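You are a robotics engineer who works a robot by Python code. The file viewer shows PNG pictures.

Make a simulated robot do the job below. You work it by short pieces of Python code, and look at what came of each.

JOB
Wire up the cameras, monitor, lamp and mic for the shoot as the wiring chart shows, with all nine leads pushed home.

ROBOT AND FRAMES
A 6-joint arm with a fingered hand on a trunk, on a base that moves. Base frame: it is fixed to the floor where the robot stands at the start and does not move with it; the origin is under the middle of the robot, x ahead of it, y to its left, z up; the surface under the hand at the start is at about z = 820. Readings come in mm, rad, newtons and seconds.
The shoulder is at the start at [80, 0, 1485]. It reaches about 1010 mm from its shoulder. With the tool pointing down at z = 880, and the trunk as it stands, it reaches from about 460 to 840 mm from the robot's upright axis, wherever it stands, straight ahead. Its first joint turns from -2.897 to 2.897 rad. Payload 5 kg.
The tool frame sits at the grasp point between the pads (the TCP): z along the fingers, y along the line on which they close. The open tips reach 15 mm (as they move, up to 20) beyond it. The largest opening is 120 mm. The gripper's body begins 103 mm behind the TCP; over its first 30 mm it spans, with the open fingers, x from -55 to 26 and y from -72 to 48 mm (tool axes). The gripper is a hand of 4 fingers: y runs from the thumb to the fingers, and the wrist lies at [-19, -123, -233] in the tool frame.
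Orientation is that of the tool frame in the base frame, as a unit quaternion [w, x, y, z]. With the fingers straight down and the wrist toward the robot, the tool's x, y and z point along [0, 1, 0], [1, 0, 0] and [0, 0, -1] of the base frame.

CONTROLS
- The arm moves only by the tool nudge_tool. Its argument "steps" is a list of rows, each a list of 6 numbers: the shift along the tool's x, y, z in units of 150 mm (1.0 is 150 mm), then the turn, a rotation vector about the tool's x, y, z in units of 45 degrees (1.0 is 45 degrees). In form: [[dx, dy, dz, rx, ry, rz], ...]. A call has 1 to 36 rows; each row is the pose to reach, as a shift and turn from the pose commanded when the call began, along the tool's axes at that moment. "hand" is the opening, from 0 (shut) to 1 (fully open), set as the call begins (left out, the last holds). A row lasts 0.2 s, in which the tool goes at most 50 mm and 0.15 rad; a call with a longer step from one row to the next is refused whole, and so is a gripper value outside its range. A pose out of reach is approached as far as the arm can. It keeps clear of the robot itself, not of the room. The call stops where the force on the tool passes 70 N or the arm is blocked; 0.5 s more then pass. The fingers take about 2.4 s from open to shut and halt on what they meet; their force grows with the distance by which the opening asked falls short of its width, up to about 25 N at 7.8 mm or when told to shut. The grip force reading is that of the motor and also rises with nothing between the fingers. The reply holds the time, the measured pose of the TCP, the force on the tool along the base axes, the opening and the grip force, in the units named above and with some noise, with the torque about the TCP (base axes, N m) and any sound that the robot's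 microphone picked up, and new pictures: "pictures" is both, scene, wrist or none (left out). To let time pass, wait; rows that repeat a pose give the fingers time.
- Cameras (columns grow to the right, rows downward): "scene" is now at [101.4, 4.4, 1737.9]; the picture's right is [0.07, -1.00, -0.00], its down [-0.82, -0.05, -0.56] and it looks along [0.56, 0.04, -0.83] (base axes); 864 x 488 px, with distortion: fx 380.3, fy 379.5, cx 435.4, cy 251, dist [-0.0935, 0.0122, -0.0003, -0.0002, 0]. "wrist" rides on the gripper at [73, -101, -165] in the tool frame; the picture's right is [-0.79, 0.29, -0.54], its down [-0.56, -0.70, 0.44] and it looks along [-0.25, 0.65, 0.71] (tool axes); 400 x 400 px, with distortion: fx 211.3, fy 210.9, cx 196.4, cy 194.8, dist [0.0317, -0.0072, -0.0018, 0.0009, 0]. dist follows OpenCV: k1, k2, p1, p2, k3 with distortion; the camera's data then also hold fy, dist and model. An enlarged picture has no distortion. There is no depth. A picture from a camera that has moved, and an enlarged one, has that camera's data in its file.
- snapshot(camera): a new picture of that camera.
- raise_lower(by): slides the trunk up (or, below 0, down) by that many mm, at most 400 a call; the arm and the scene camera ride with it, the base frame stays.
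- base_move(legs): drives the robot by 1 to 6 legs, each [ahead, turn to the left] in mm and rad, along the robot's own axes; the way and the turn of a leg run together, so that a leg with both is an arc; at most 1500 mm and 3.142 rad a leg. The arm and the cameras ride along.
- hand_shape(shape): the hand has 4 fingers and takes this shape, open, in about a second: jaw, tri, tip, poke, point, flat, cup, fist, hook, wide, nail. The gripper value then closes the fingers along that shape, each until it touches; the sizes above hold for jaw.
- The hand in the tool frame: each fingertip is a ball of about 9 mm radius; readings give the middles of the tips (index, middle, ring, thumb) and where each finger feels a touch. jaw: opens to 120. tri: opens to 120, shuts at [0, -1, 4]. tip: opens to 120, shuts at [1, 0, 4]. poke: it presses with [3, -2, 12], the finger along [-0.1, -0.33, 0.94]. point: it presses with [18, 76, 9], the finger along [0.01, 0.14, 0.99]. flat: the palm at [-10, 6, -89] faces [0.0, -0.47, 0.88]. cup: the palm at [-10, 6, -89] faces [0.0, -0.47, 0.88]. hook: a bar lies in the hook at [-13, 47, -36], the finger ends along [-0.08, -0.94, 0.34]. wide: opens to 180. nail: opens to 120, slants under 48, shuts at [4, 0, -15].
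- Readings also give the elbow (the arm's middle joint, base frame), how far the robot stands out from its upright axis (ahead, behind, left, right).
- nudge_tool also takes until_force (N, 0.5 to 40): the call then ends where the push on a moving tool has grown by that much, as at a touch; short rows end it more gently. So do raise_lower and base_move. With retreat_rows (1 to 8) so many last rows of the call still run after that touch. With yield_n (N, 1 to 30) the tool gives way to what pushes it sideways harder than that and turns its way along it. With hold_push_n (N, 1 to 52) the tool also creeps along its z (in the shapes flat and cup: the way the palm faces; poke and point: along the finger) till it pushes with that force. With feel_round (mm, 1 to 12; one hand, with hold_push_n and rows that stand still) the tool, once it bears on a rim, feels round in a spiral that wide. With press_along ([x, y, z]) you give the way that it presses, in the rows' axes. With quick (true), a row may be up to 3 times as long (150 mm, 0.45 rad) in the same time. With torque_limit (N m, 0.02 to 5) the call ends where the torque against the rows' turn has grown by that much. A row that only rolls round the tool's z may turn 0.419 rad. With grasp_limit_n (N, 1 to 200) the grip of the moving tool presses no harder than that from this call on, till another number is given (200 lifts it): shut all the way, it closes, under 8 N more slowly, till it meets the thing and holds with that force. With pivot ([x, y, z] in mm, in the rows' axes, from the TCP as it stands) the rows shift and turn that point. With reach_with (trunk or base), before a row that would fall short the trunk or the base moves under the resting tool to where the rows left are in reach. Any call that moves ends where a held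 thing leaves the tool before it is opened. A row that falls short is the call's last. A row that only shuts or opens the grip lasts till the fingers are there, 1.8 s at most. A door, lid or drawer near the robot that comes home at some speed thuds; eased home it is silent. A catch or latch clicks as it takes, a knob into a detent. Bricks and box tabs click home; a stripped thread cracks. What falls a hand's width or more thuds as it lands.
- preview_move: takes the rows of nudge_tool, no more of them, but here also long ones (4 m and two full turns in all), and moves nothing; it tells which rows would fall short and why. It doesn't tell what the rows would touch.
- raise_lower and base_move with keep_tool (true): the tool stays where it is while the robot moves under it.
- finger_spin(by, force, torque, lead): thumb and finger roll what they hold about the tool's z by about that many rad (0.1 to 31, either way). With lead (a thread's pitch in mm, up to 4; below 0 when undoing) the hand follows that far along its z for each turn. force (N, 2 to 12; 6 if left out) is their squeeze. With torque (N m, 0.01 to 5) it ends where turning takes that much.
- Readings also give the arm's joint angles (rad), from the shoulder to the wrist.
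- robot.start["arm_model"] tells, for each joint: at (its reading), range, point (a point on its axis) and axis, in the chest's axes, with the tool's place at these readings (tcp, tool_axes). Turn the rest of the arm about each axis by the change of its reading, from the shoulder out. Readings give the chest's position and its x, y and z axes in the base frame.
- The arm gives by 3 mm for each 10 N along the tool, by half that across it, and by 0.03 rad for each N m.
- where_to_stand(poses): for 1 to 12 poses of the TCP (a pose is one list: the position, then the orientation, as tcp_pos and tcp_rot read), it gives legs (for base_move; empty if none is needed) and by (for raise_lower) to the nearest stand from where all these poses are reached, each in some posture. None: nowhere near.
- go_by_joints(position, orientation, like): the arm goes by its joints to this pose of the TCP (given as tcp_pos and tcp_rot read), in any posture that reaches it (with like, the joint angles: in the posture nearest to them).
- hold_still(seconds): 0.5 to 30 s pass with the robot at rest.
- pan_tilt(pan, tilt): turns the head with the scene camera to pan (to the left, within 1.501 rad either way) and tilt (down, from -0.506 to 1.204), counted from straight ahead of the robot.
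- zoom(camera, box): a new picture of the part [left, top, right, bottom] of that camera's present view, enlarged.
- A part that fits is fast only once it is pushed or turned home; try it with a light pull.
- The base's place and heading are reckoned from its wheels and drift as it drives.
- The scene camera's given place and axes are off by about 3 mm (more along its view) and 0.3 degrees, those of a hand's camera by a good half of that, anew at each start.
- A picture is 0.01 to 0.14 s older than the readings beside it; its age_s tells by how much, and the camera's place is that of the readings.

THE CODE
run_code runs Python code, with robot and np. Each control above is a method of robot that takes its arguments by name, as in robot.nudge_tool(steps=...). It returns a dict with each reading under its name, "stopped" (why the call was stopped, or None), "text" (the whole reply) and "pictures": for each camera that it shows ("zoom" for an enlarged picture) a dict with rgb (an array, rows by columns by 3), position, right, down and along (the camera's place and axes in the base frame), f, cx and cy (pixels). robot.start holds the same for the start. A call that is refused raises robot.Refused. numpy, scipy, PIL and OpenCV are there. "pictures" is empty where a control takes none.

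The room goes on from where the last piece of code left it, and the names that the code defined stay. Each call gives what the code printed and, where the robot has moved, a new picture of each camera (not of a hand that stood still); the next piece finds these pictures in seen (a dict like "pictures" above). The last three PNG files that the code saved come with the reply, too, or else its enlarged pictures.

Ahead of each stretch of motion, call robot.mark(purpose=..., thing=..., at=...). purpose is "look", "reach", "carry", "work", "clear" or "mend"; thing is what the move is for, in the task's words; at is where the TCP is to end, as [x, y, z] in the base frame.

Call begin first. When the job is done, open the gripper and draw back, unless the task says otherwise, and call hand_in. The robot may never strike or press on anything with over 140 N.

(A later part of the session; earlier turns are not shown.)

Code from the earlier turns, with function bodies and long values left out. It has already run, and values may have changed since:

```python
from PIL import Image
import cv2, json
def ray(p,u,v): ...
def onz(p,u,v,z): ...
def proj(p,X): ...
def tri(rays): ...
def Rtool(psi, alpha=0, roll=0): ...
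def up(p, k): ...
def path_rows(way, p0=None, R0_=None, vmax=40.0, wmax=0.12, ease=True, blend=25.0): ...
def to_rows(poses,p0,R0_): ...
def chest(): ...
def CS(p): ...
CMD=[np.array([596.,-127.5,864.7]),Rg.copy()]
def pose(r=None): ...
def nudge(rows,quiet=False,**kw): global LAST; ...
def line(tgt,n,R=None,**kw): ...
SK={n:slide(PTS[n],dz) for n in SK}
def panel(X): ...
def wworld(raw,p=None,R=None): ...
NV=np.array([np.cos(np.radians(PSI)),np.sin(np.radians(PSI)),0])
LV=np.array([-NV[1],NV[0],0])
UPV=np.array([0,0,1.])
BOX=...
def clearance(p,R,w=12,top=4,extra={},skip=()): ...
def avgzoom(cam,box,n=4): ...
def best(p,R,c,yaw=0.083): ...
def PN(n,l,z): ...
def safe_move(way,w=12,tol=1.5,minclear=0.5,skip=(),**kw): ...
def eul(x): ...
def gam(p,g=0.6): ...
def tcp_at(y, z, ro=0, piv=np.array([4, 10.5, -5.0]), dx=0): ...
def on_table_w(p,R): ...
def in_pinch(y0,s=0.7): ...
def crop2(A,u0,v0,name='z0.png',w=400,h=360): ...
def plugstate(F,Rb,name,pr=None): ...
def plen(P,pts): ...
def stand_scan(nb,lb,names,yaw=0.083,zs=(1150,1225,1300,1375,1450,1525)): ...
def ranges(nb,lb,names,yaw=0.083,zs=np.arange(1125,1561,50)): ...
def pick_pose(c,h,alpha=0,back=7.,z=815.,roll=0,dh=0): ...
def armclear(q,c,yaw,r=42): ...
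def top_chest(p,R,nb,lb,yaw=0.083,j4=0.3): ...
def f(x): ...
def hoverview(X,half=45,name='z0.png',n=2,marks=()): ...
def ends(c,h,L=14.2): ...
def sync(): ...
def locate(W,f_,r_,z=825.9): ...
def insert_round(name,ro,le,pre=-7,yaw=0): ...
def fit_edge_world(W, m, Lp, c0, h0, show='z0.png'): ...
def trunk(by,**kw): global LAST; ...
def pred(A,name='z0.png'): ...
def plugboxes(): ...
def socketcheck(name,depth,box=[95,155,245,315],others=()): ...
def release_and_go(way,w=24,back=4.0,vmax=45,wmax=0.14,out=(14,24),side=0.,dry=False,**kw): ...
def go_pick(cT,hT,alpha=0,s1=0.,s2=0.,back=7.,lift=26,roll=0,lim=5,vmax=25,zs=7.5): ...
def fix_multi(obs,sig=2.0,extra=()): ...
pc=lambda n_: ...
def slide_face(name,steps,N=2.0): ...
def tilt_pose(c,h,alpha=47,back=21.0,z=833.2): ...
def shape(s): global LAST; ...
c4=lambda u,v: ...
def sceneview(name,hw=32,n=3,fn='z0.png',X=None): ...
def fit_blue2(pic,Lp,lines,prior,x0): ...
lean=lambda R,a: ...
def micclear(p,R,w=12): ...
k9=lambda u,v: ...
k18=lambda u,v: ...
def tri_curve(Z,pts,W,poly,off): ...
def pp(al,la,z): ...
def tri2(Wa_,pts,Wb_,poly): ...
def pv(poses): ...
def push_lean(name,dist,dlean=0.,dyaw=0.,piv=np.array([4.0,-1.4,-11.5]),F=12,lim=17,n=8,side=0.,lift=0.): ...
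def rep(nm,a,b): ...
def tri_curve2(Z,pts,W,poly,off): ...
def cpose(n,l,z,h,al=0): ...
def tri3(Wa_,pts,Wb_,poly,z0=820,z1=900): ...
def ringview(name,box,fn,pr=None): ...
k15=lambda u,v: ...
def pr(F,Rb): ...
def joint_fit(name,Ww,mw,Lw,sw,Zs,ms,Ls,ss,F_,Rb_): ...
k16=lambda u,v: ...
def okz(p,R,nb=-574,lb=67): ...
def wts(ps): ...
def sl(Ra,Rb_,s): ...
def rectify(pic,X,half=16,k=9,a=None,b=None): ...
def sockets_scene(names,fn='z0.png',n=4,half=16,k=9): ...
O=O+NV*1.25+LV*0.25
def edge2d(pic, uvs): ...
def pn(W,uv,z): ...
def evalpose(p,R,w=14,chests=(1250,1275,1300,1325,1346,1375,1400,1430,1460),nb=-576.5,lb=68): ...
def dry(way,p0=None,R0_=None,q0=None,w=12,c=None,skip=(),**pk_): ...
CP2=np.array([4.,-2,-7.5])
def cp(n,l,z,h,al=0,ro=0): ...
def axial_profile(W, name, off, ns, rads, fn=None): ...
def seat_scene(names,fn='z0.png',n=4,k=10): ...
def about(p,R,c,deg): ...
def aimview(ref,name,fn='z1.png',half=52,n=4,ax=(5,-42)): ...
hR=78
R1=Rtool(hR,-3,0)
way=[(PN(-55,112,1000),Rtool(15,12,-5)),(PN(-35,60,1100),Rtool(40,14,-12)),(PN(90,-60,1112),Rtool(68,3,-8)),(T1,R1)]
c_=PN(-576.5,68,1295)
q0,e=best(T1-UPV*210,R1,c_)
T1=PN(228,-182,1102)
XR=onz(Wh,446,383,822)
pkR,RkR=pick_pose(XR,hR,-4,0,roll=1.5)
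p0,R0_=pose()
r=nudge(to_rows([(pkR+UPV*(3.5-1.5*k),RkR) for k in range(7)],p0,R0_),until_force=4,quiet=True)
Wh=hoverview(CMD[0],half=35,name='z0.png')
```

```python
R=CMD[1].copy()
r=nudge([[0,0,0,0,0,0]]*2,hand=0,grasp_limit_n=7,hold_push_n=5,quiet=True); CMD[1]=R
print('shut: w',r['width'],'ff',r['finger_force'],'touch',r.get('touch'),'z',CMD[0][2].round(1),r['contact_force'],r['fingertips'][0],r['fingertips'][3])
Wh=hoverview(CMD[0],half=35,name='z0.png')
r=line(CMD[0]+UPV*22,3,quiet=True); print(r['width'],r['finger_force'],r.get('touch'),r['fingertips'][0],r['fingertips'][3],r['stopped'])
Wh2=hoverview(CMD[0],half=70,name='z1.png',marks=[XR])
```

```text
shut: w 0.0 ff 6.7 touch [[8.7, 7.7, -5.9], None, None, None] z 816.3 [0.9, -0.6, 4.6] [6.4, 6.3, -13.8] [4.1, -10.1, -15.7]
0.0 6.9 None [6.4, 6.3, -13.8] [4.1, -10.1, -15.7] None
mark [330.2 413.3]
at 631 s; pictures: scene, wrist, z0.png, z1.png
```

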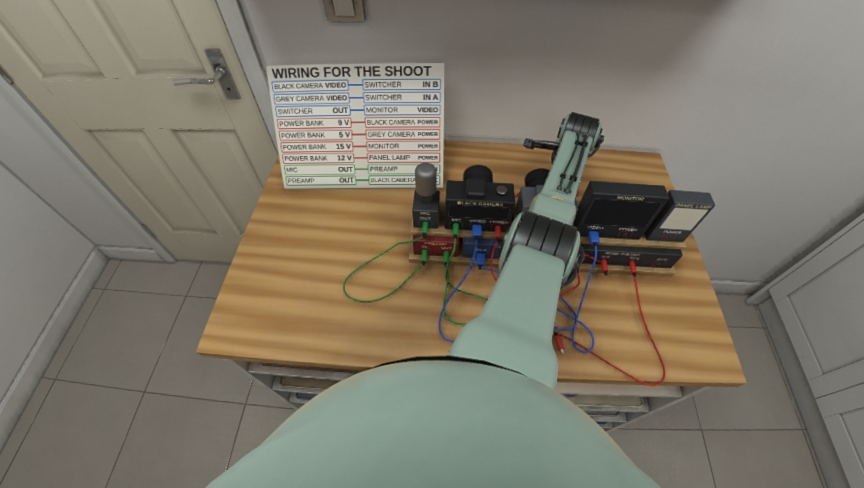

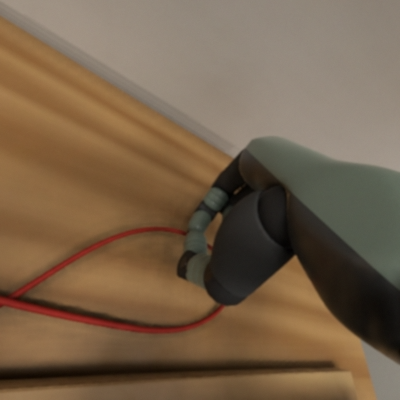

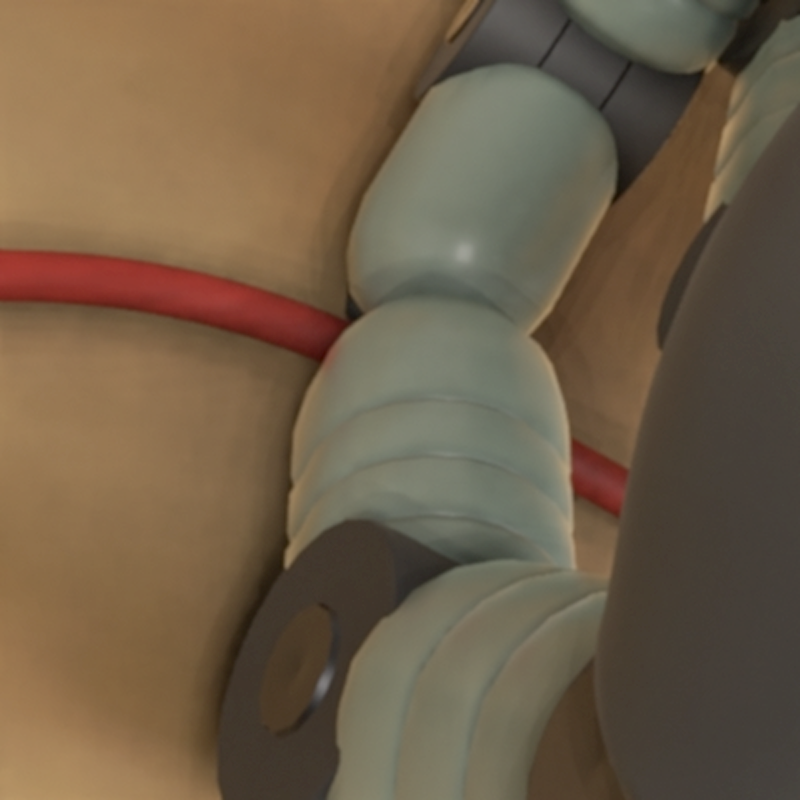

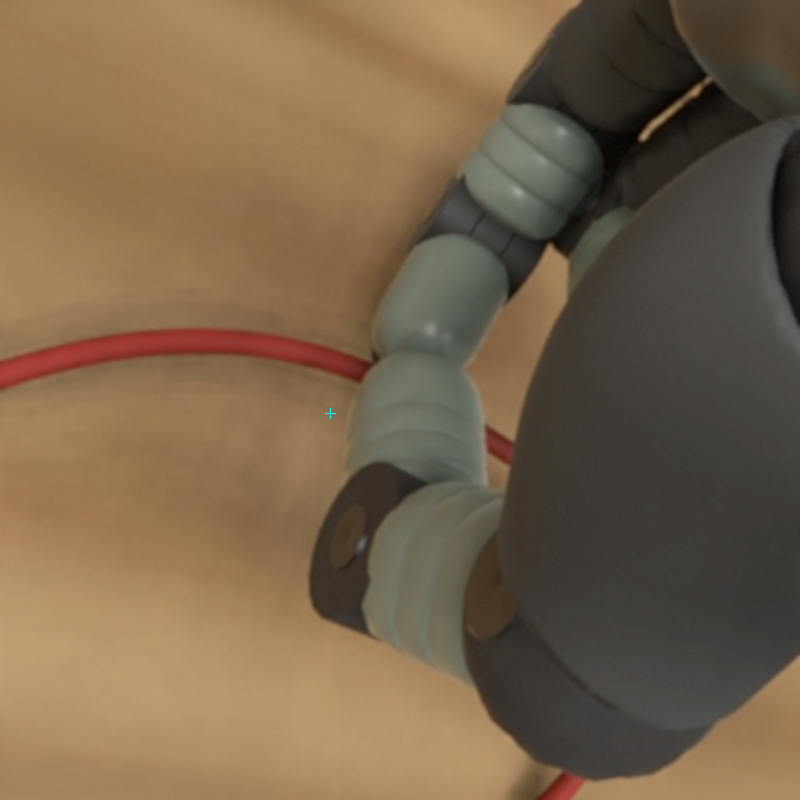

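```python
Zf=CS(avgzoom('scene',[530,240,760,395],3))
def topview(Z,n0,n1,l0,l1,z=822,k=3,fn='z0.png',g=0.7):
    ns=np.arange(n1,n0,-1/k); ls=np.arange(l1,l0,-1/k); L_,N_=np.meshgrid(ls,ns)
    X=O[None,:]+N_.reshape(-1,1)*NV+L_.reshape(-1,1)*LV; X[:,2]=z
    uv=proj(Z,X).astype(np.float32).reshape(N_.shape+(2,)); im=cv2.remap(gam(Z,g),uv[...,0],uv[...,1],cv2.INTER_CUBIC).copy()
    for n_ in range(int(np.ceil(n0/50))*50,int(n1)+1,50):
        for l_ in range(int(np.ceil(l0/50))*50,int(l1)+1,50):
            u,v=int((l1-l_)*k),int((n1-n_)*k); cv2.drawMarker(im,(u,v),(0,0,0),cv2.MARKER_CROSS,7,1)
            if n_%100==0 and l_%100==0: cv2.putText(im,'%d,%d'%(n_,l_),(u+4,v-4),cv2.FONT_HERSHEY_SIMPLEX,0.45,(0,0,0),1)
    Image.fromarray(im).save(fn)
topview(Zf,-270,20,-580,-120)
def pickok(n_,l_,h_,cz_):
    p,R=pick_pose(PN(n_,l_,825),h_,0,7.5)
    return all((lambda q,e:e<0.5 and q[3]>0.3 and q[5]>-1.97)(*best(p+UPV*dz,R,PN(-576.5,68,cz_))) for dz in (0,45)) and clearance(p,R,23,1,skip=['table'])[0][0]>4
for cz_ in (1300,1400,1460):
    for n_,l_ in [(-130,-300),(-130,-440),(-130,-490)]: print(cz_,n_,l_,[h_ for h_ in range(-90,211,30) if pickok(n_,l_,h_,cz_)])
```

```text
1300 -130 -300 [0, 30, 60, 90, 120]
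1300 -130 -440 [-30, 0, 30, 60, 90, 120, 150]
1300 -130 -490 [-30, 0, 30, 60, 90, 120]
1400 -130 -300 [-30, 0, 30, 60, 90, 120, 150]
1400 -130 -440 [-30, 0, 30, 60, 90, 120]
1400 -130 -490 [-30, 0, 30, 60, 90]
1460 -130 -300 [-30, 0, 30, 60, 90, 120, 150, 180]
1460 -130 -440 [-30, 0, 30, 60, 90]
1460 -130 -490 [-30, 0, 30, 60, 90]
at 631 s; pictures: z0.png
```

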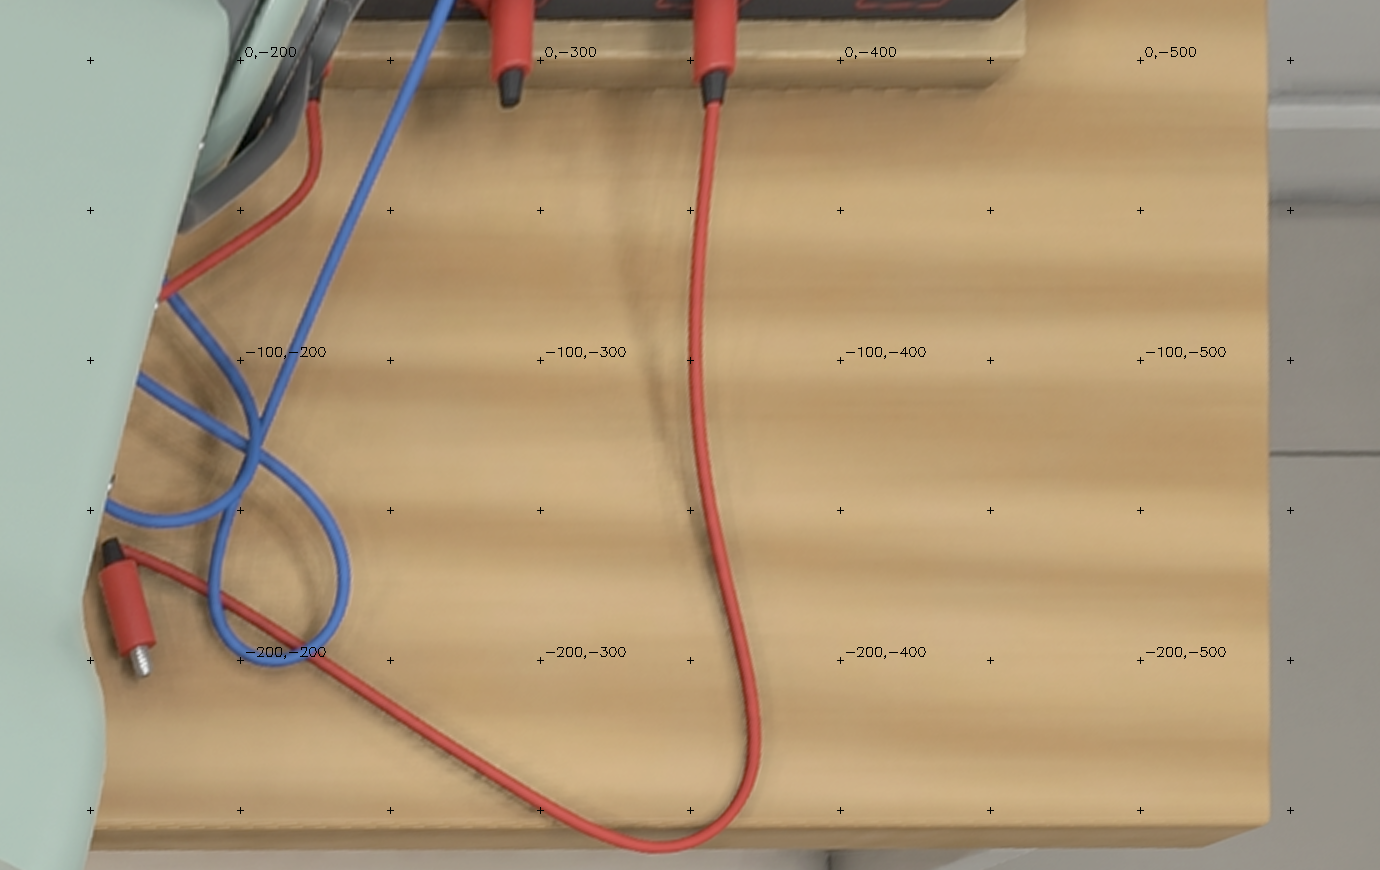

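```python
BOX['table']=([-255,-543,700],[450,560,820])
up1=[cp(268,-200,930,78,-2,0),cp(250,-192,1080,78,0,-8),cp(215,-190,1200,76,0,-25),cp(172,-192,1285,74,0,-42),cp(140,-195,1385,72,0,-52)]
q=dry(up1,vmax=20,wmax=0.08,skip=['table'])
over=[cp(60,-200,1400,68,0,-52),cp(-50,-215,1385,62,0,-48),cp(-125,-225,1215,55,5,-38),cp(-130,-232,1150,52,5,-32)]
q=dry(over,*up1[-1],q,vmax=20,wmax=0.08)
lay=[cp(-130,-395,1025,48,4,-18),cp(-130,-490,970,45,2,-12),cp(-130,-578,935,45,0,-8),cp(-70,-552,880,45,0,-4),cp(-25,-512,836,45,0,0)]
q=dry(lay,*over[-1],q,vmax=20,wmax=0.08,skip=['table'])
```

```text
30 rows; err 0.0 q [ 0.36  0.86  0.68 -0.02 -1.52 -0.09] [ 0.44  0.96  2.06  0.06 -1.02 -0.01] (8.9, 'index', 'wallshelf') (25, 'MON')
24 rows; err 38.3 q [ 0.45  0.48  2.09  0.03 -2.01 -0.  ] [ 0.87  0.99  2.57  0.33 -1.49  0.12] (42.7, 'index', 'wallshelf') (125, 'table')
30 rows; err 26.2 q [ 0.85  0.35  1.14  0.04 -1.9  -0.23] [ 1.13  0.69  2.57  0.23 -1.19  0.07] (41.4, 'thumb', 'base') (107, 'LAMP')
at 631 s; pictures: none, as the robot has not moved
```

```python
up1=[cp(268,-200,930,78,-2,0),cp(250,-192,1080,80,0,-8),cp(212,-190,1200,84,0,-25),cp(165,-192,1285,90,0,-42),cp(135,-195,1385,97,0,-50)]
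q1=dry(up1,vmax=20,wmax=0.08,skip=['table'])
for h_,ro in [(115,-45),(125,-45),(115,-36),(130,-36)]:
    over=[cp(60,-200,1398,h_-10,0,-50),cp(-45,-205,1380,h_,0,ro),cp(-120,-205,1215,h_,0,ro+6),cp(-128,-215,1150,h_-5,0,ro+12)]
    q=dry(over,*up1[-1],q1,vmax=20,wmax=0.08)
    lay=[cp(-130,-395,1025,75,0,-22),cp(-130,-490,970,55,0,-12),cp(-130,-578,935,45,0,-8),cp(-70,-552,880,45,0,-4),cp(-25,-512,836,45,0,0)]
    q=dry(lay,*over[-1],q,vmax=20,wmax=0.08,skip=['table'])
```

```text
30 rows; err 0.0 q [ 0.36  0.88  0.68 -0.02 -1.52 -0.17] [ 0.66  1.01  1.91  0.7  -1.02 -0.08] (13.6, 'index', 'wallshelf') (25, 'MON')
23 rows; err 0.0 q [ 0.68  0.53  1.91  0.75 -1.85 -0.38] [ 1.16  1.02  2.25  1.44 -1.46 -0.11] (45.7, 'index', 'wallshelf') (167, 'table')
31 rows; err 0.0 q [ 0.93  0.44  1.14  0.04 -1.84 -0.49] [ 1.19  0.69  2.24  1.28 -1.19 -0.06] (41.4, 'thumb', 'base') (107, 'LAMP')
24 rows; err 0.0 q [ 0.69  0.58  1.83  0.78 -1.9  -0.47] [ 1.16  1.05  2.12  1.57 -1.45 -0.17] (45.4, 'index', 'wallshelf') (171, 'table')
31 rows; err 0.0 q [ 0.93  0.45  1.14  0.04 -1.89 -0.52] [ 1.2   0.69  2.12  1.41 -1.19 -0.06] (41.4, 'thumb', 'base') (107, 'LAMP')
23 rows; err 0.0 q [ 0.68  0.62  1.91  0.75 -2.   -0.31] [ 1.11  1.1   2.24  1.38 -1.46 -0.08] (45.7, 'index', 'wallshelf') (168, 'table')
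31 rows; err 0.0 q [ 0.93  0.45  1.14  0.04 -1.99 -0.49] [ 1.18  0.69  2.23  1.2  -1.19 -0.06] (41.4, 'thumb', 'base') (107, 'LAMP')
25 rows; err 10.6 q [ 0.69  0.65  1.75  0.77 -2.01 -0.47] [ 1.12  1.14  2.08  1.57 -1.45 -0.17] (43.1, 'index', 'wallshelf') (174, 'table')
31 rows; err 7.8 q [ 0.93  0.45  1.14  0.04 -2.01 -0.53] [ 1.19  0.69  2.07  1.38 -1.19 -0.06] (41.4, 'thumb', 'base') (107, 'LAMP')
at 631 s; pictures: none, as the robot has not moved
```

```python
robot.mark(purpose='carry',thing='red lead, over the monitor to the front right',at=[float(v) for v in cp(-25,-512,836,45)[0]])
r=safe_move(up1[:3],vmax=20,wmax=0.08,skip=['table'],quiet=True); print(r['stopped'],r['contact_force'],r['fingertips'][0],r['fingertips'][3])
r=robot.hold_still(seconds=0.5) if False else r
Z=CS(avgzoom('scene',[450,20,760,230],1)); Image.fromarray(cv2.resize(gam(Z,0.7),None,fx=1.5,fy=1.5,interpolation=cv2.INTER_CUBIC)).save('z0.png')
```

```text
ik err 0.0 q end [ 0.45  0.92  1.67  0.23 -1.52 -0.14] clear (28.0, 'flange', 'GClens')
None [0.1, -0.9, -0.8] [6.4, 6.3, -13.8] [4.1, -10.1, -15.7]
at 635 s; pictures: scene, wrist, z0.png
```

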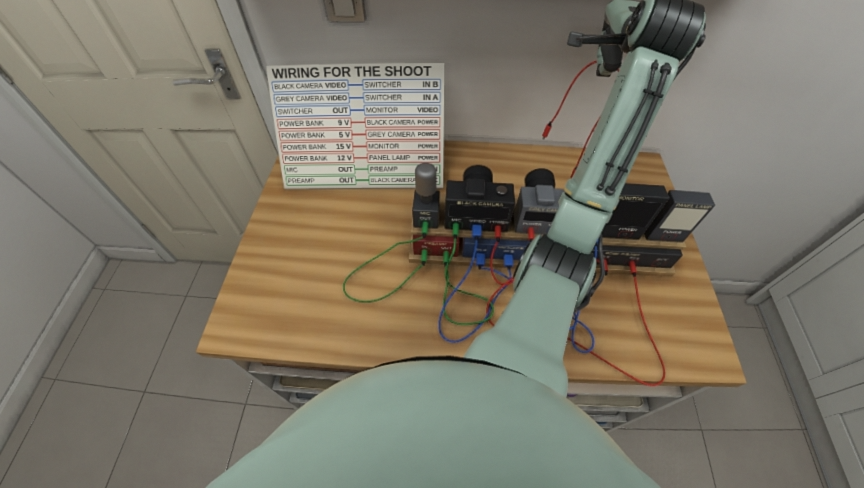

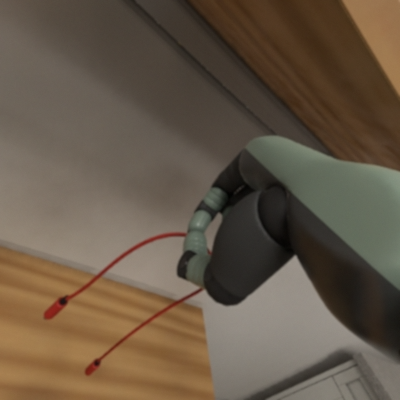

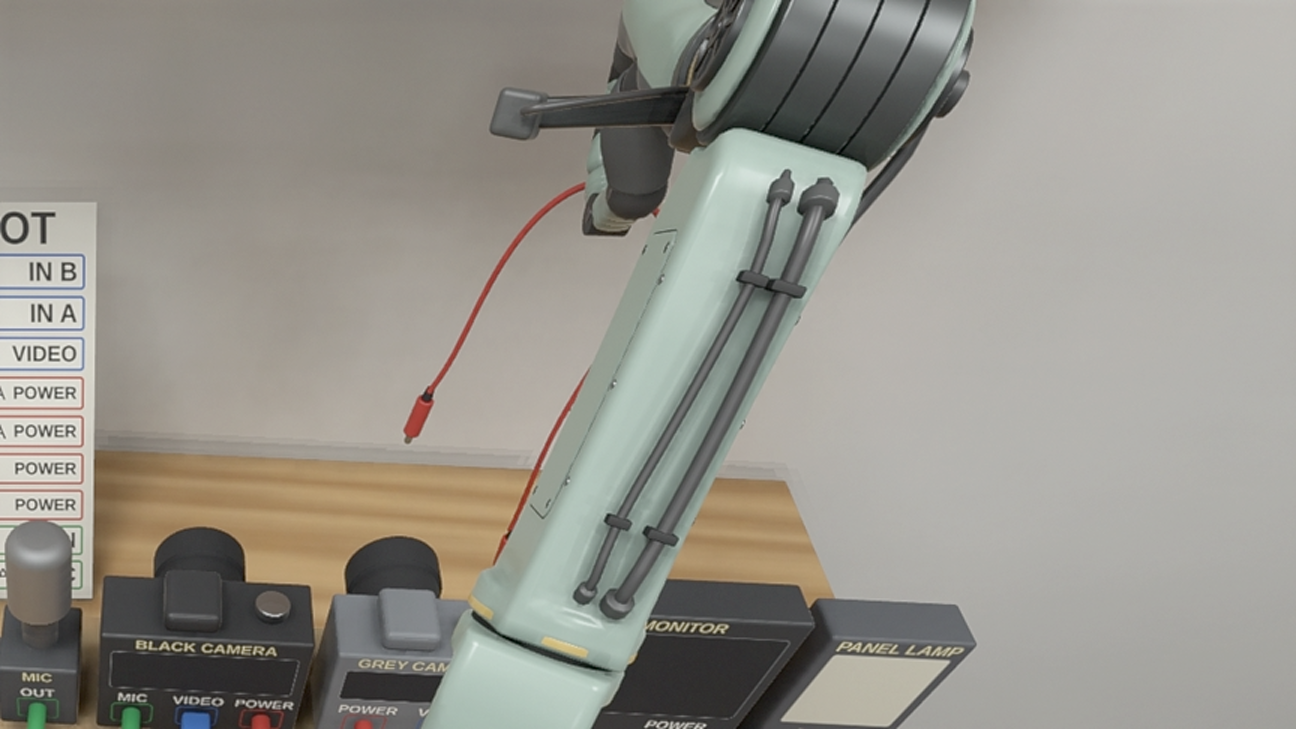

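```python
sync()
Z=CS(avgzoom('scene',[510,100,610,200],2)); Wq=wworld(up(avgzoom('wrist',[20,270,140,390],2),2))
def redblobs(pic,thr=45,minA=30):
    a=pic['rgb'].astype(int); m=((a[...,0]-a[...,1]>thr)&(a[...,1]-a[...,2]<18)).astype(np.uint8); return m
Image.fromarray(gam(Z,0.7)).save('z0.png'); Image.fromarray(gam(Wq,0.7)).save('z1.png')
print(panel(CMD[0]+CMD[1]@CP2))
```

```text
sync preview [ 997.5 -185.7 1190.8] meas [ 997.7 -185.5 1190.9] dR [-0.03 -0.09  0.08]
[ 213.25  -190.845 1196.805]
at 638 s; pictures: scene, wrist, z0.png, z1.png
```

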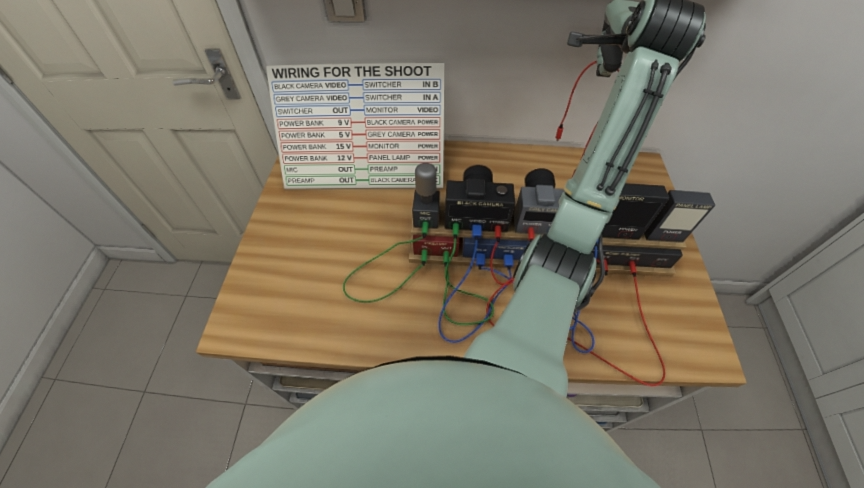

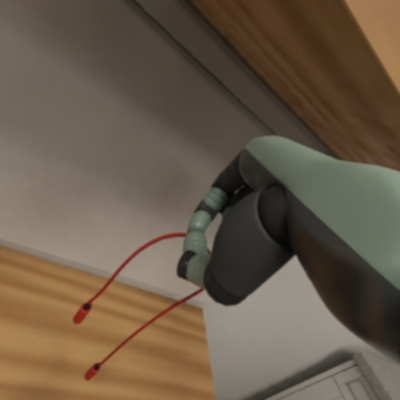

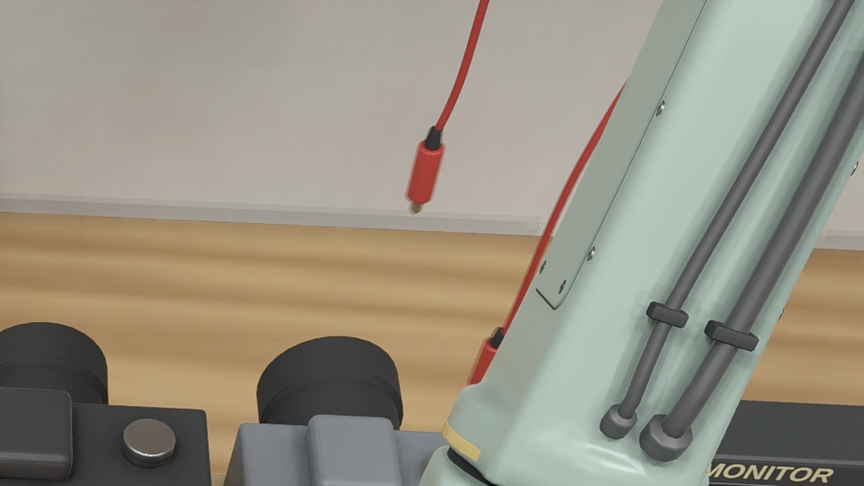

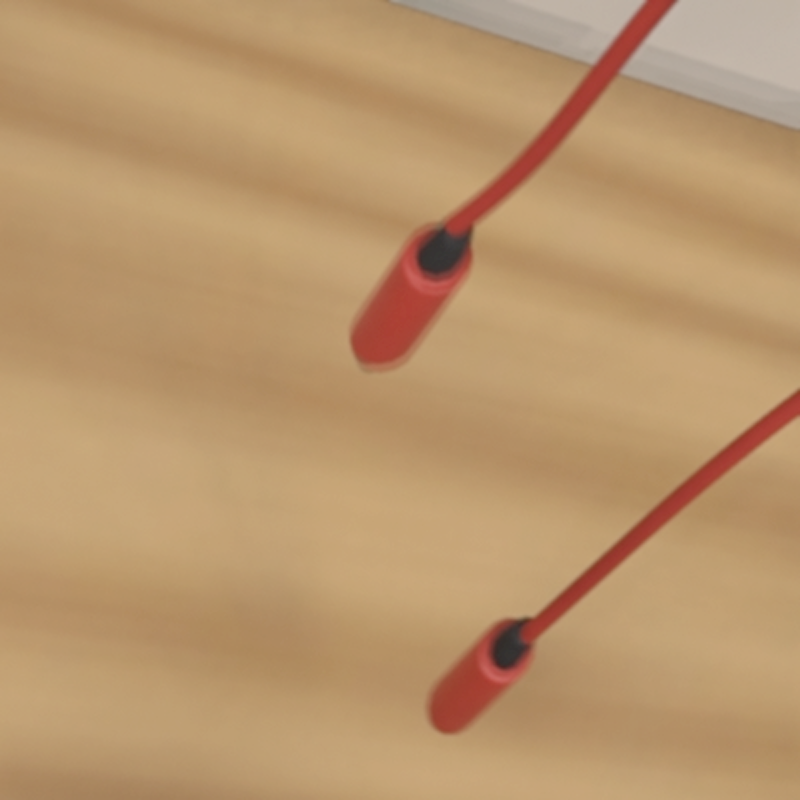

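```python
for a_,b_ in [((434,135),(445,245)),((497,337),(512,645))]:
    X=tri([ray(Z,*a_),ray(Wq,*b_)]); X=X[0] if isinstance(X,tuple) else X; print(panel(X).round(),(panel(X)-panel(CMD[0]+CMD[1]@CP2)).round())
way=[cp(165,-192,1285,90,0,-42),cp(132,-195,1392,97,0,-50),cp(60,-200,1405,105,0,-50),cp(-55,-205,1398,113,0,-46),cp(-112,-200,1300,115,0,-42),cp(-125,-195,1185,112,0,-36)]
q=dry(way,vmax=20,wmax=0.08)
```

```text
[ 218. -156. 1043.] [   5.   35. -154.]
[ 204. -218.  937.] [ -10.  -27. -260.]
33 rows; err 0.0 q [ 0.46  0.58  1.7   0.26 -1.82 -0.29] [ 1.15  1.04  2.28  1.47 -1.44 -0.06] (13.3, 'index', 'wallshelf') (151, 'wallshelf')
at 638 s; pictures: none, as the robot has not moved
```

```python
r=safe_move(way,vmax=20,wmax=0.08,quiet=True); print(r['stopped'],r['contact_force'],r['fingertips'][0],r['fingertips'][3],[l for l in r['text'].split('\n') if 'heard' in l])
```

```text
ik err 0.0 q end [ 1.15  0.58  2.28  1.37 -1.82 -0.29] clear (13.3, 'index', 'wallshelf')
None [-0.6, -0.7, -1.5] [6.4, 6.3, -13.8] [4.1, -10.1, -15.7] []
at 648 s; pictures: scene, wrist
```

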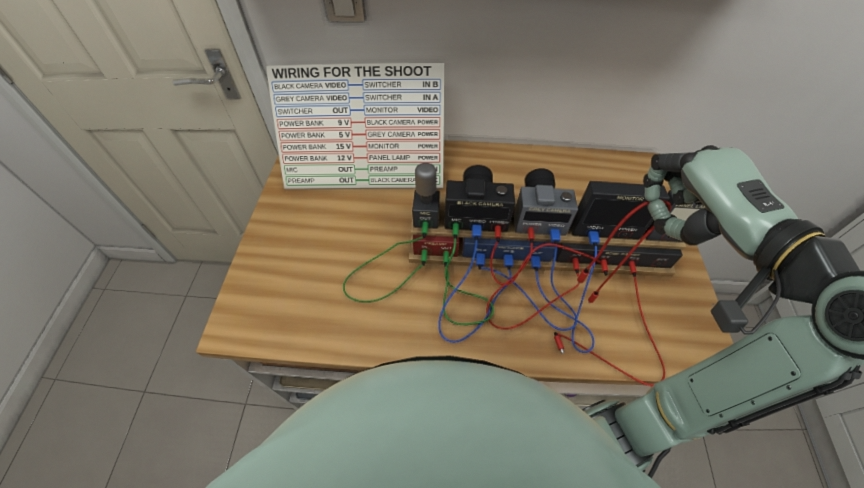

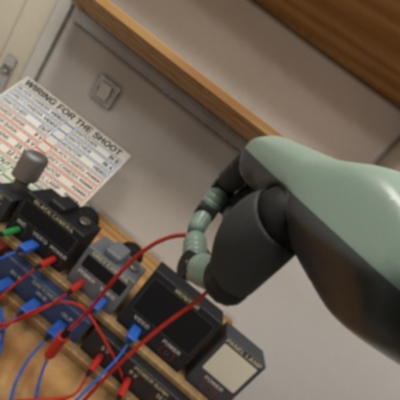

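```python
lay=[cp(-128,-225,1127,108,0,-32),cp(-130,-380,1060,85,0,-24),cp(-130,-430,1020,75,0,-19),cp(-130,-510,970,62,0,-13),cp(-128,-588,935,55,0,-8)]
q=dry(lay,vmax=17,wmax=0.08,skip=['table'])
fin=[cp(-60,-565,880,55,0,-4),cp(5,-515,835,55,0,0)]
q=dry(fin,*lay[-1],q,vmax=17,wmax=0.08,skip=['table'])
r=safe_move(lay,vmax=17,wmax=0.08,quiet=True,skip=['table']); print(r['stopped'],r['contact_force'],r['fingertips'][0],r['fingertips'][3],[l for l in r['text'].split('\n') if 'heard' in l])
Zf=CS(avgzoom('scene',[530,240,760,395],2)); topview(Zf,-270,20,-580,-120)
```

```text
30 rows; err 0.0 q [ 1.15  0.49  1.29  0.35 -1.83 -0.54] [ 1.21  0.74  2.27  1.36 -1.32 -0.31] (122.1, 'index', 'LAMP') (165, 'table')
13 rows; err 0.0 q [ 0.93  0.74  0.97  0.15 -1.31 -0.44] [ 1.17  0.78  1.28  0.34 -1.12 -0.25] (31.3, 'thumb', 'base') (91, 'LAMP')
ik err 0.0 q end [ 1.18  0.74  1.29  0.35 -1.32 -0.45] clear (122.1, 'index', 'LAMP')
None [-0.7, 0.6, -0.3] [6.4, 6.3, -13.8] [4.1, -10.1, -15.7] []
at 657 s; pictures: scene, wrist, z0.png
```

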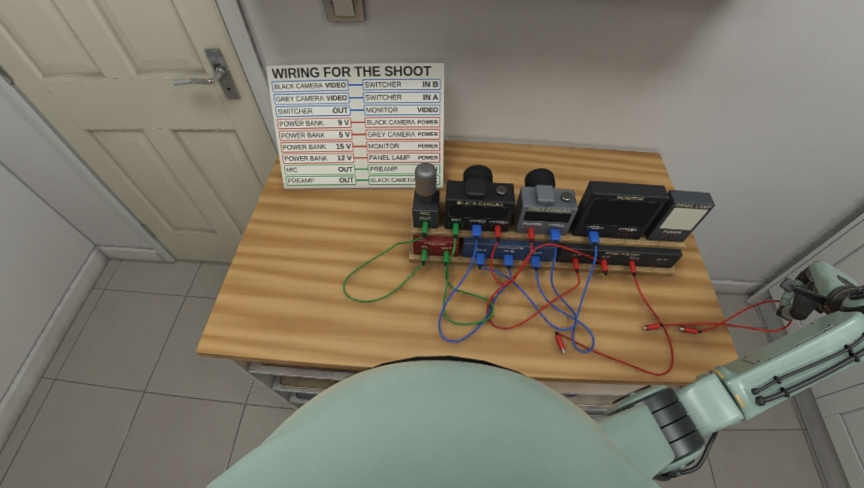

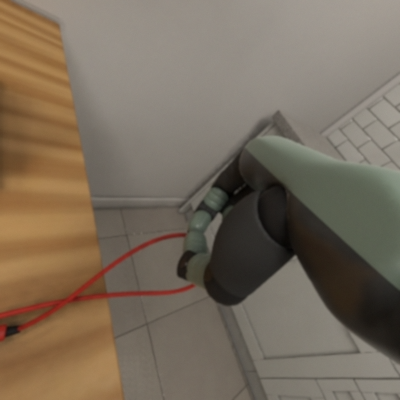

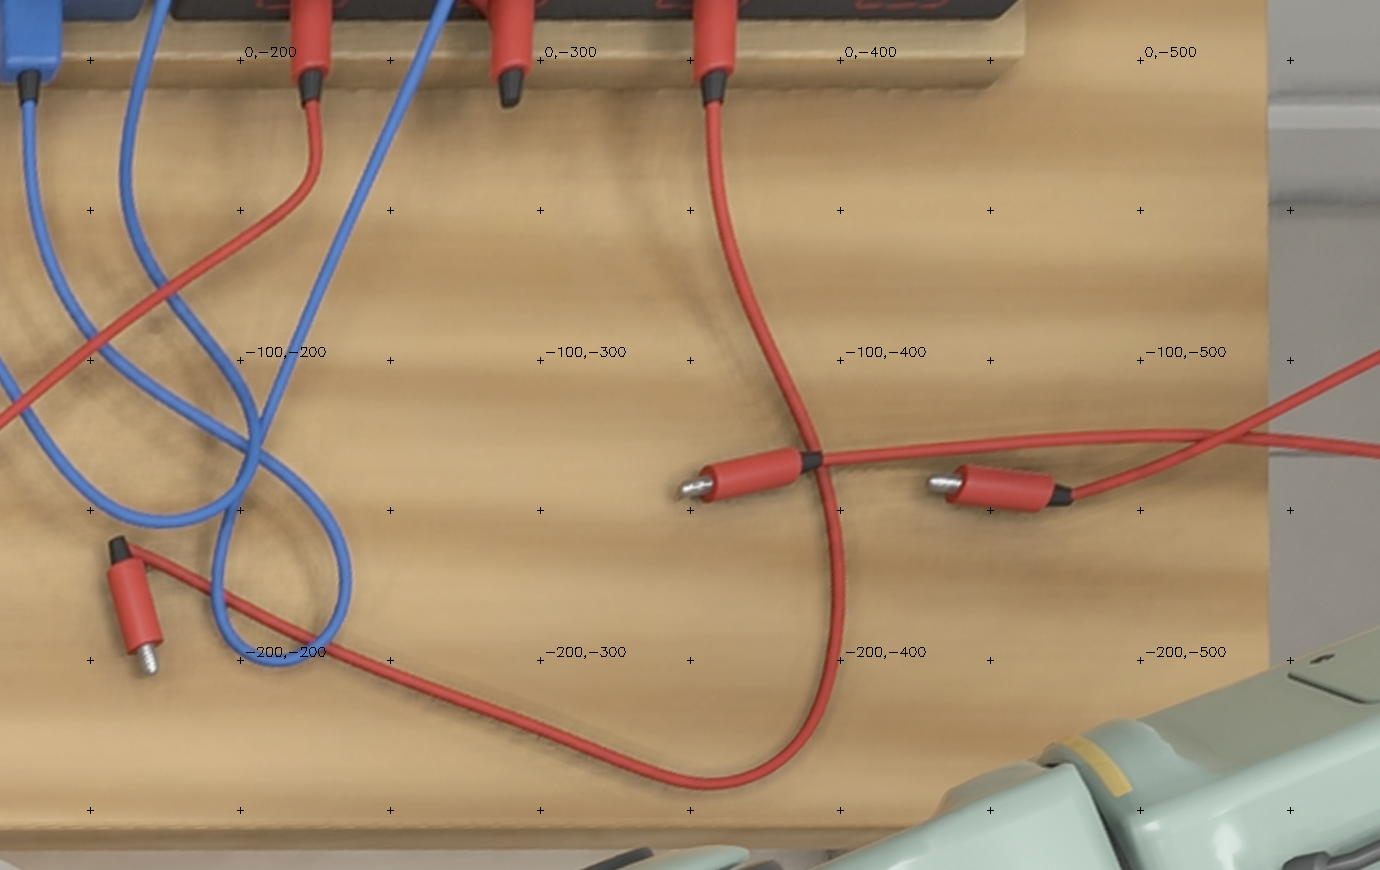

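```python
fin=[cp(-70,-560,885,68,0,-4),cp(-8,-503,833,82,0,0)]
q=dry(fin,vmax=17,wmax=0.08,skip=['table'])
r=safe_move(fin,vmax=17,wmax=0.08,quiet=True,skip=['table']); print(r['stopped'],r['contact_force'])
Zf=CS(avgzoom('scene',[530,230,770,395],2)); topview(Zf,-270,40,-580,-120)
```

```text
12 rows; err 0.0 q [ 1.    0.74  0.82  0.36 -1.32 -0.84] [ 1.17  0.85  1.27  0.47 -1.22 -0.47] (39.4, 'thumb', 'base') (128, 'LAMP')
ik err 0.0 q end [ 1.    0.85  0.82  0.47 -1.22 -0.84] clear (39.4, 'thumb', 'base')
None [0.0, -0.1, 0.2]
at 659 s; pictures: scene, wrist, z0.png
```

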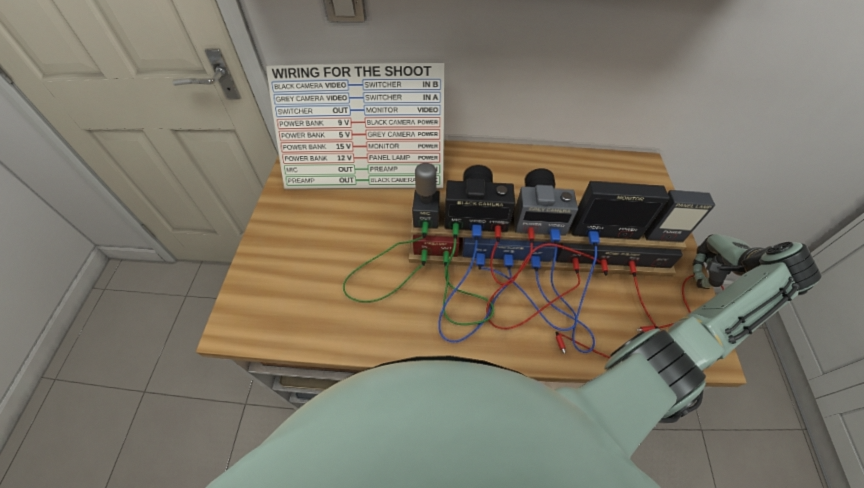

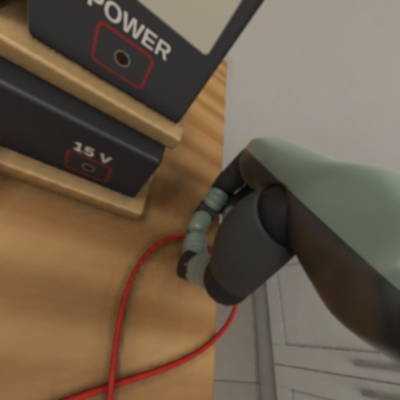

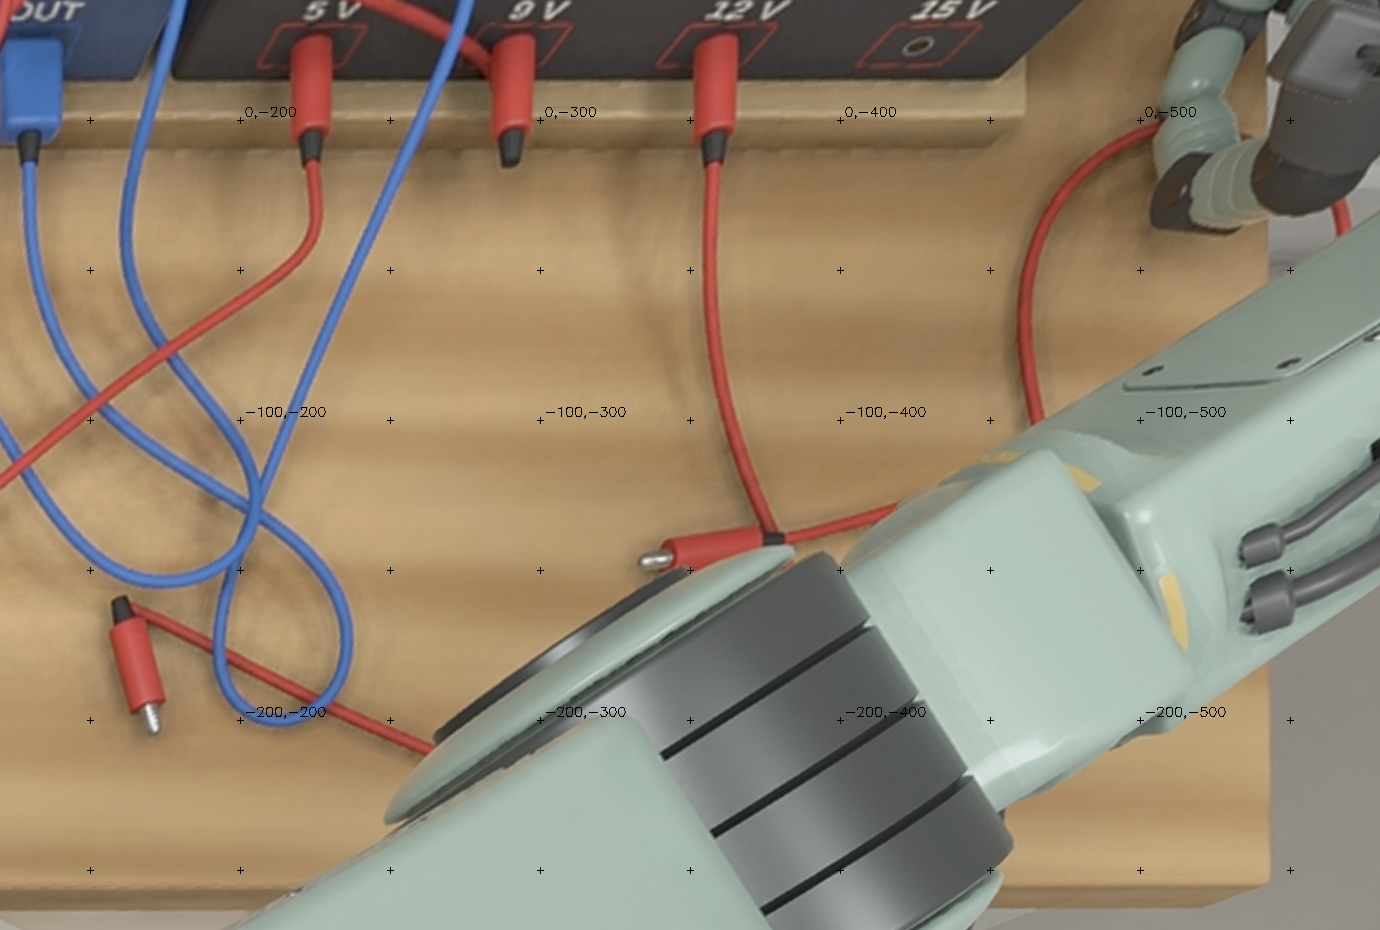

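```python
sync()
def sockets_wrist(names,fn='z0.png',n=4,half=16,k=9):
    W0=wworld(robot.snapshot(camera='wrist')['pictures']['wrist']); tiles=[]; out={}
    for nm in names:
        u,v=proj(W0,SK[nm]); h=33; W=wworld(avgzoom('wrist',[max(0,u-h),max(0,v-h),u+h,v+h],n)); out[nm]=W
        im=rectify(W,SK[nm],half,k); im=(255*(im/255.)**0.55).astype(np.uint8).copy(); cv2.drawMarker(im,(half*k,half*k),(0,255,255),cv2.MARKER_CROSS,9,1); tiles.append(im)
        d=SK[nm]-np.array(W['position']); print(nm,'view dir',np.round([d@NV,d@LV,d[2]]))
    Image.fromarray(np.hstack(tiles)).save(fn); return out
SW1=sockets_wrist(['V15','LAMP'],'z0.png')
ca=PN(-143,-354,826); ha=108
pk,Rk=pick_pose(ca,ha,0,7.5); p0,R0_=pose()
way=[(p0+UPV*45-NV*8,R0_),(PN(-100,-430,895),Rtool(97)),(pk+UPV*58,Rk)]
poses=[(p0-UPV*2,R0_),(p0-UPV*3,R0_),(p0-UPV*3,R0_)]+path_rows(way,p0-UPV*3,R0_,30,0.13)
q=dry(way,w=23,skip=['table'])
robot.mark(purpose='reach',thing='red lead, first plug',at=[float(v) for v in pk])
r=nudge(to_rows(poses,p0,R0_),hand=23/120,quiet=True); sync()
Wh=hoverview(ca,half=75,name='z1.png',marks=ends(ca,ha))
Zf=CS(avgzoom('scene',[530,230,770,395],2)); topview(Zf,-270,40,-580,-120,fn='z2.png')
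```

```text
sync preview [ 798.6 -516.   826.1] meas [ 798.7 -514.8  826.7] dR [-0.09  0.09 -0.02]
V15 view dir [  92.   10. -138.]
LAMP view dir [118.  14. -71.]
8 rows; err 0.0 q [ 1.    0.49  0.9   0.45 -1.87 -1.05] [ 1.1   0.84  1.63  0.66 -1.28 -0.8 ] (27.0, 'index', 'shelf') (136, 'LAMP')
sync preview [ 656.3 -384.4  873.1] meas [ 656.5 -384.3  873.1] dR [-0.05 -0.03 -0.05]
mark [302.  345.4]
mark [340.8 368.3]
mark [454.6 435.4]
mark [489.3 455.8]
at 663 s; pictures: scene, wrist, z0.png, z1.png, z2.png
```

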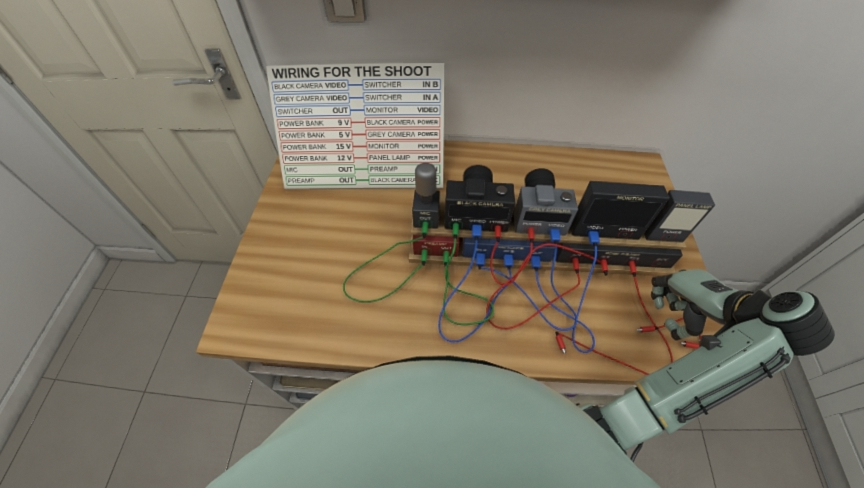

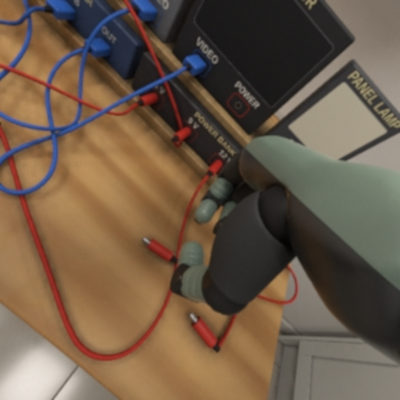

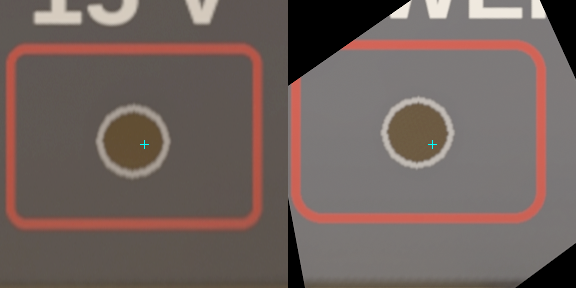

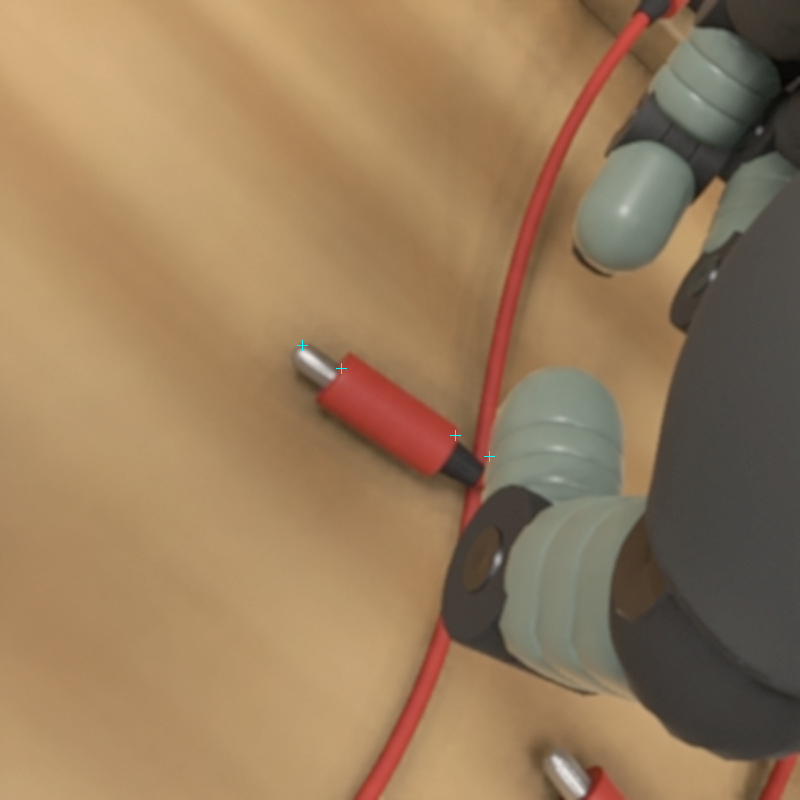

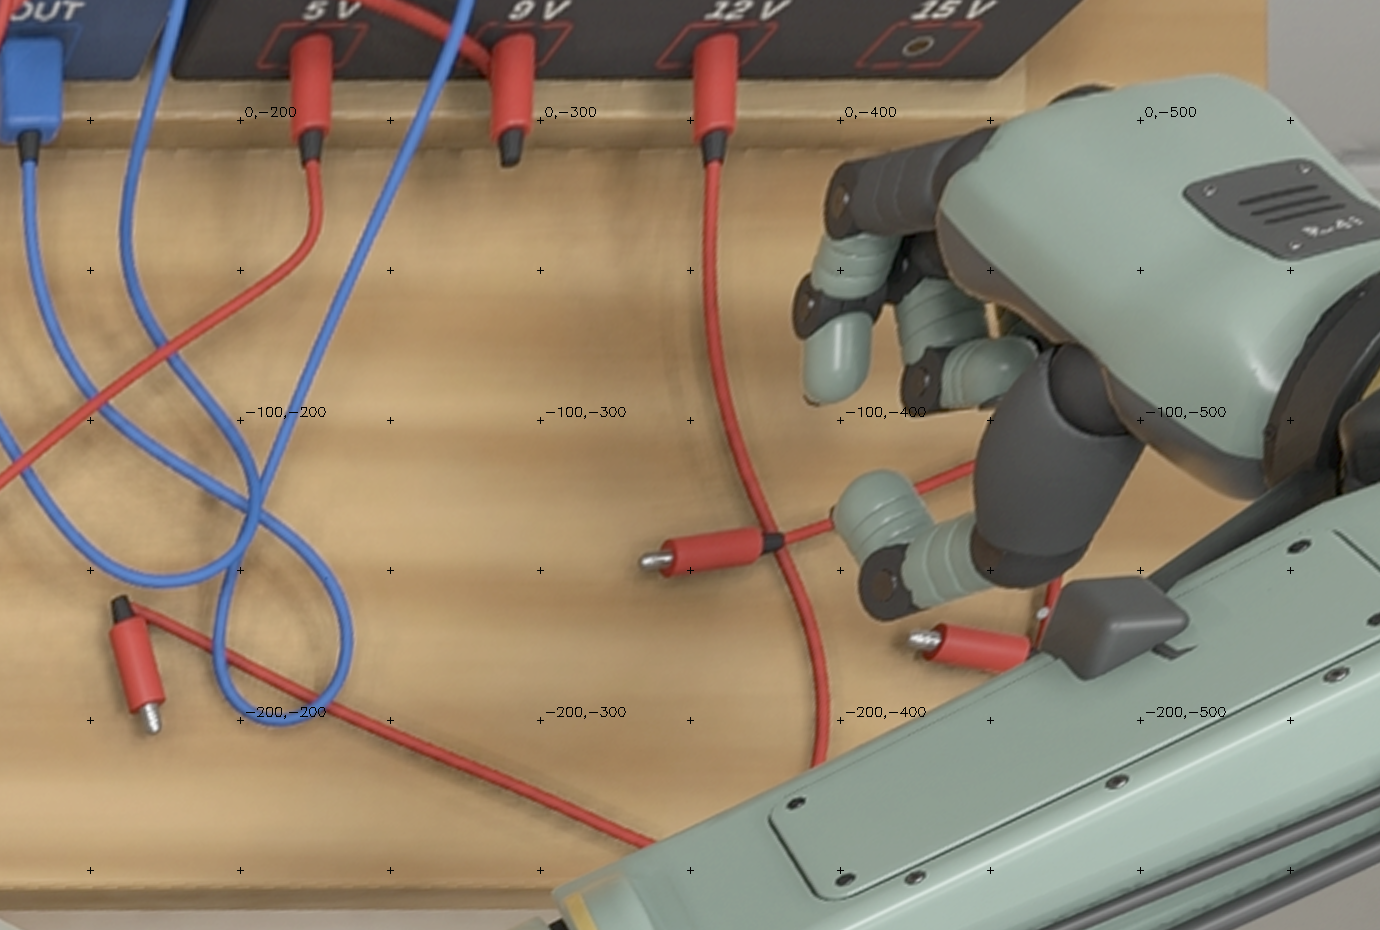

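```python
ca,ha=locate(Wh,(333,377),(444,455)); pk,Rk=pick_pose(ca,ha,0,7.5)
Zq=CS(avgzoom('scene',[620,290,700,335],3)); Image.fromarray(cv2.resize(gam(Zq,0.7),None,fx=1.5,fy=1.5,interpolation=cv2.INTER_CUBIC)).save('z0.png')
m=redblobs(Zq); poly=[]
for v in range(0,300,20):
    u=np.nonzero(m[v,:520])[0]
    if len(u): poly.append((u.mean(),v))
print(np.round(poly))
```

```text
[ 648.3 -374.6  825.9] [-146.7 -354.3  825.9] hd 103.1 len 28.6
[[180.   0.]
 [186.  20.]
 [192.  40.]
 [199.  60.]
 [206.  80.]
 [214. 100.]
 [222. 120.]
 [232. 140.]
 [241. 160.]
 [252. 180.]
 [262. 200.]
 [274. 220.]
 [286. 240.]
 [298. 260.]
 [311. 280.]]
at 663 s; pictures: z0.png
```

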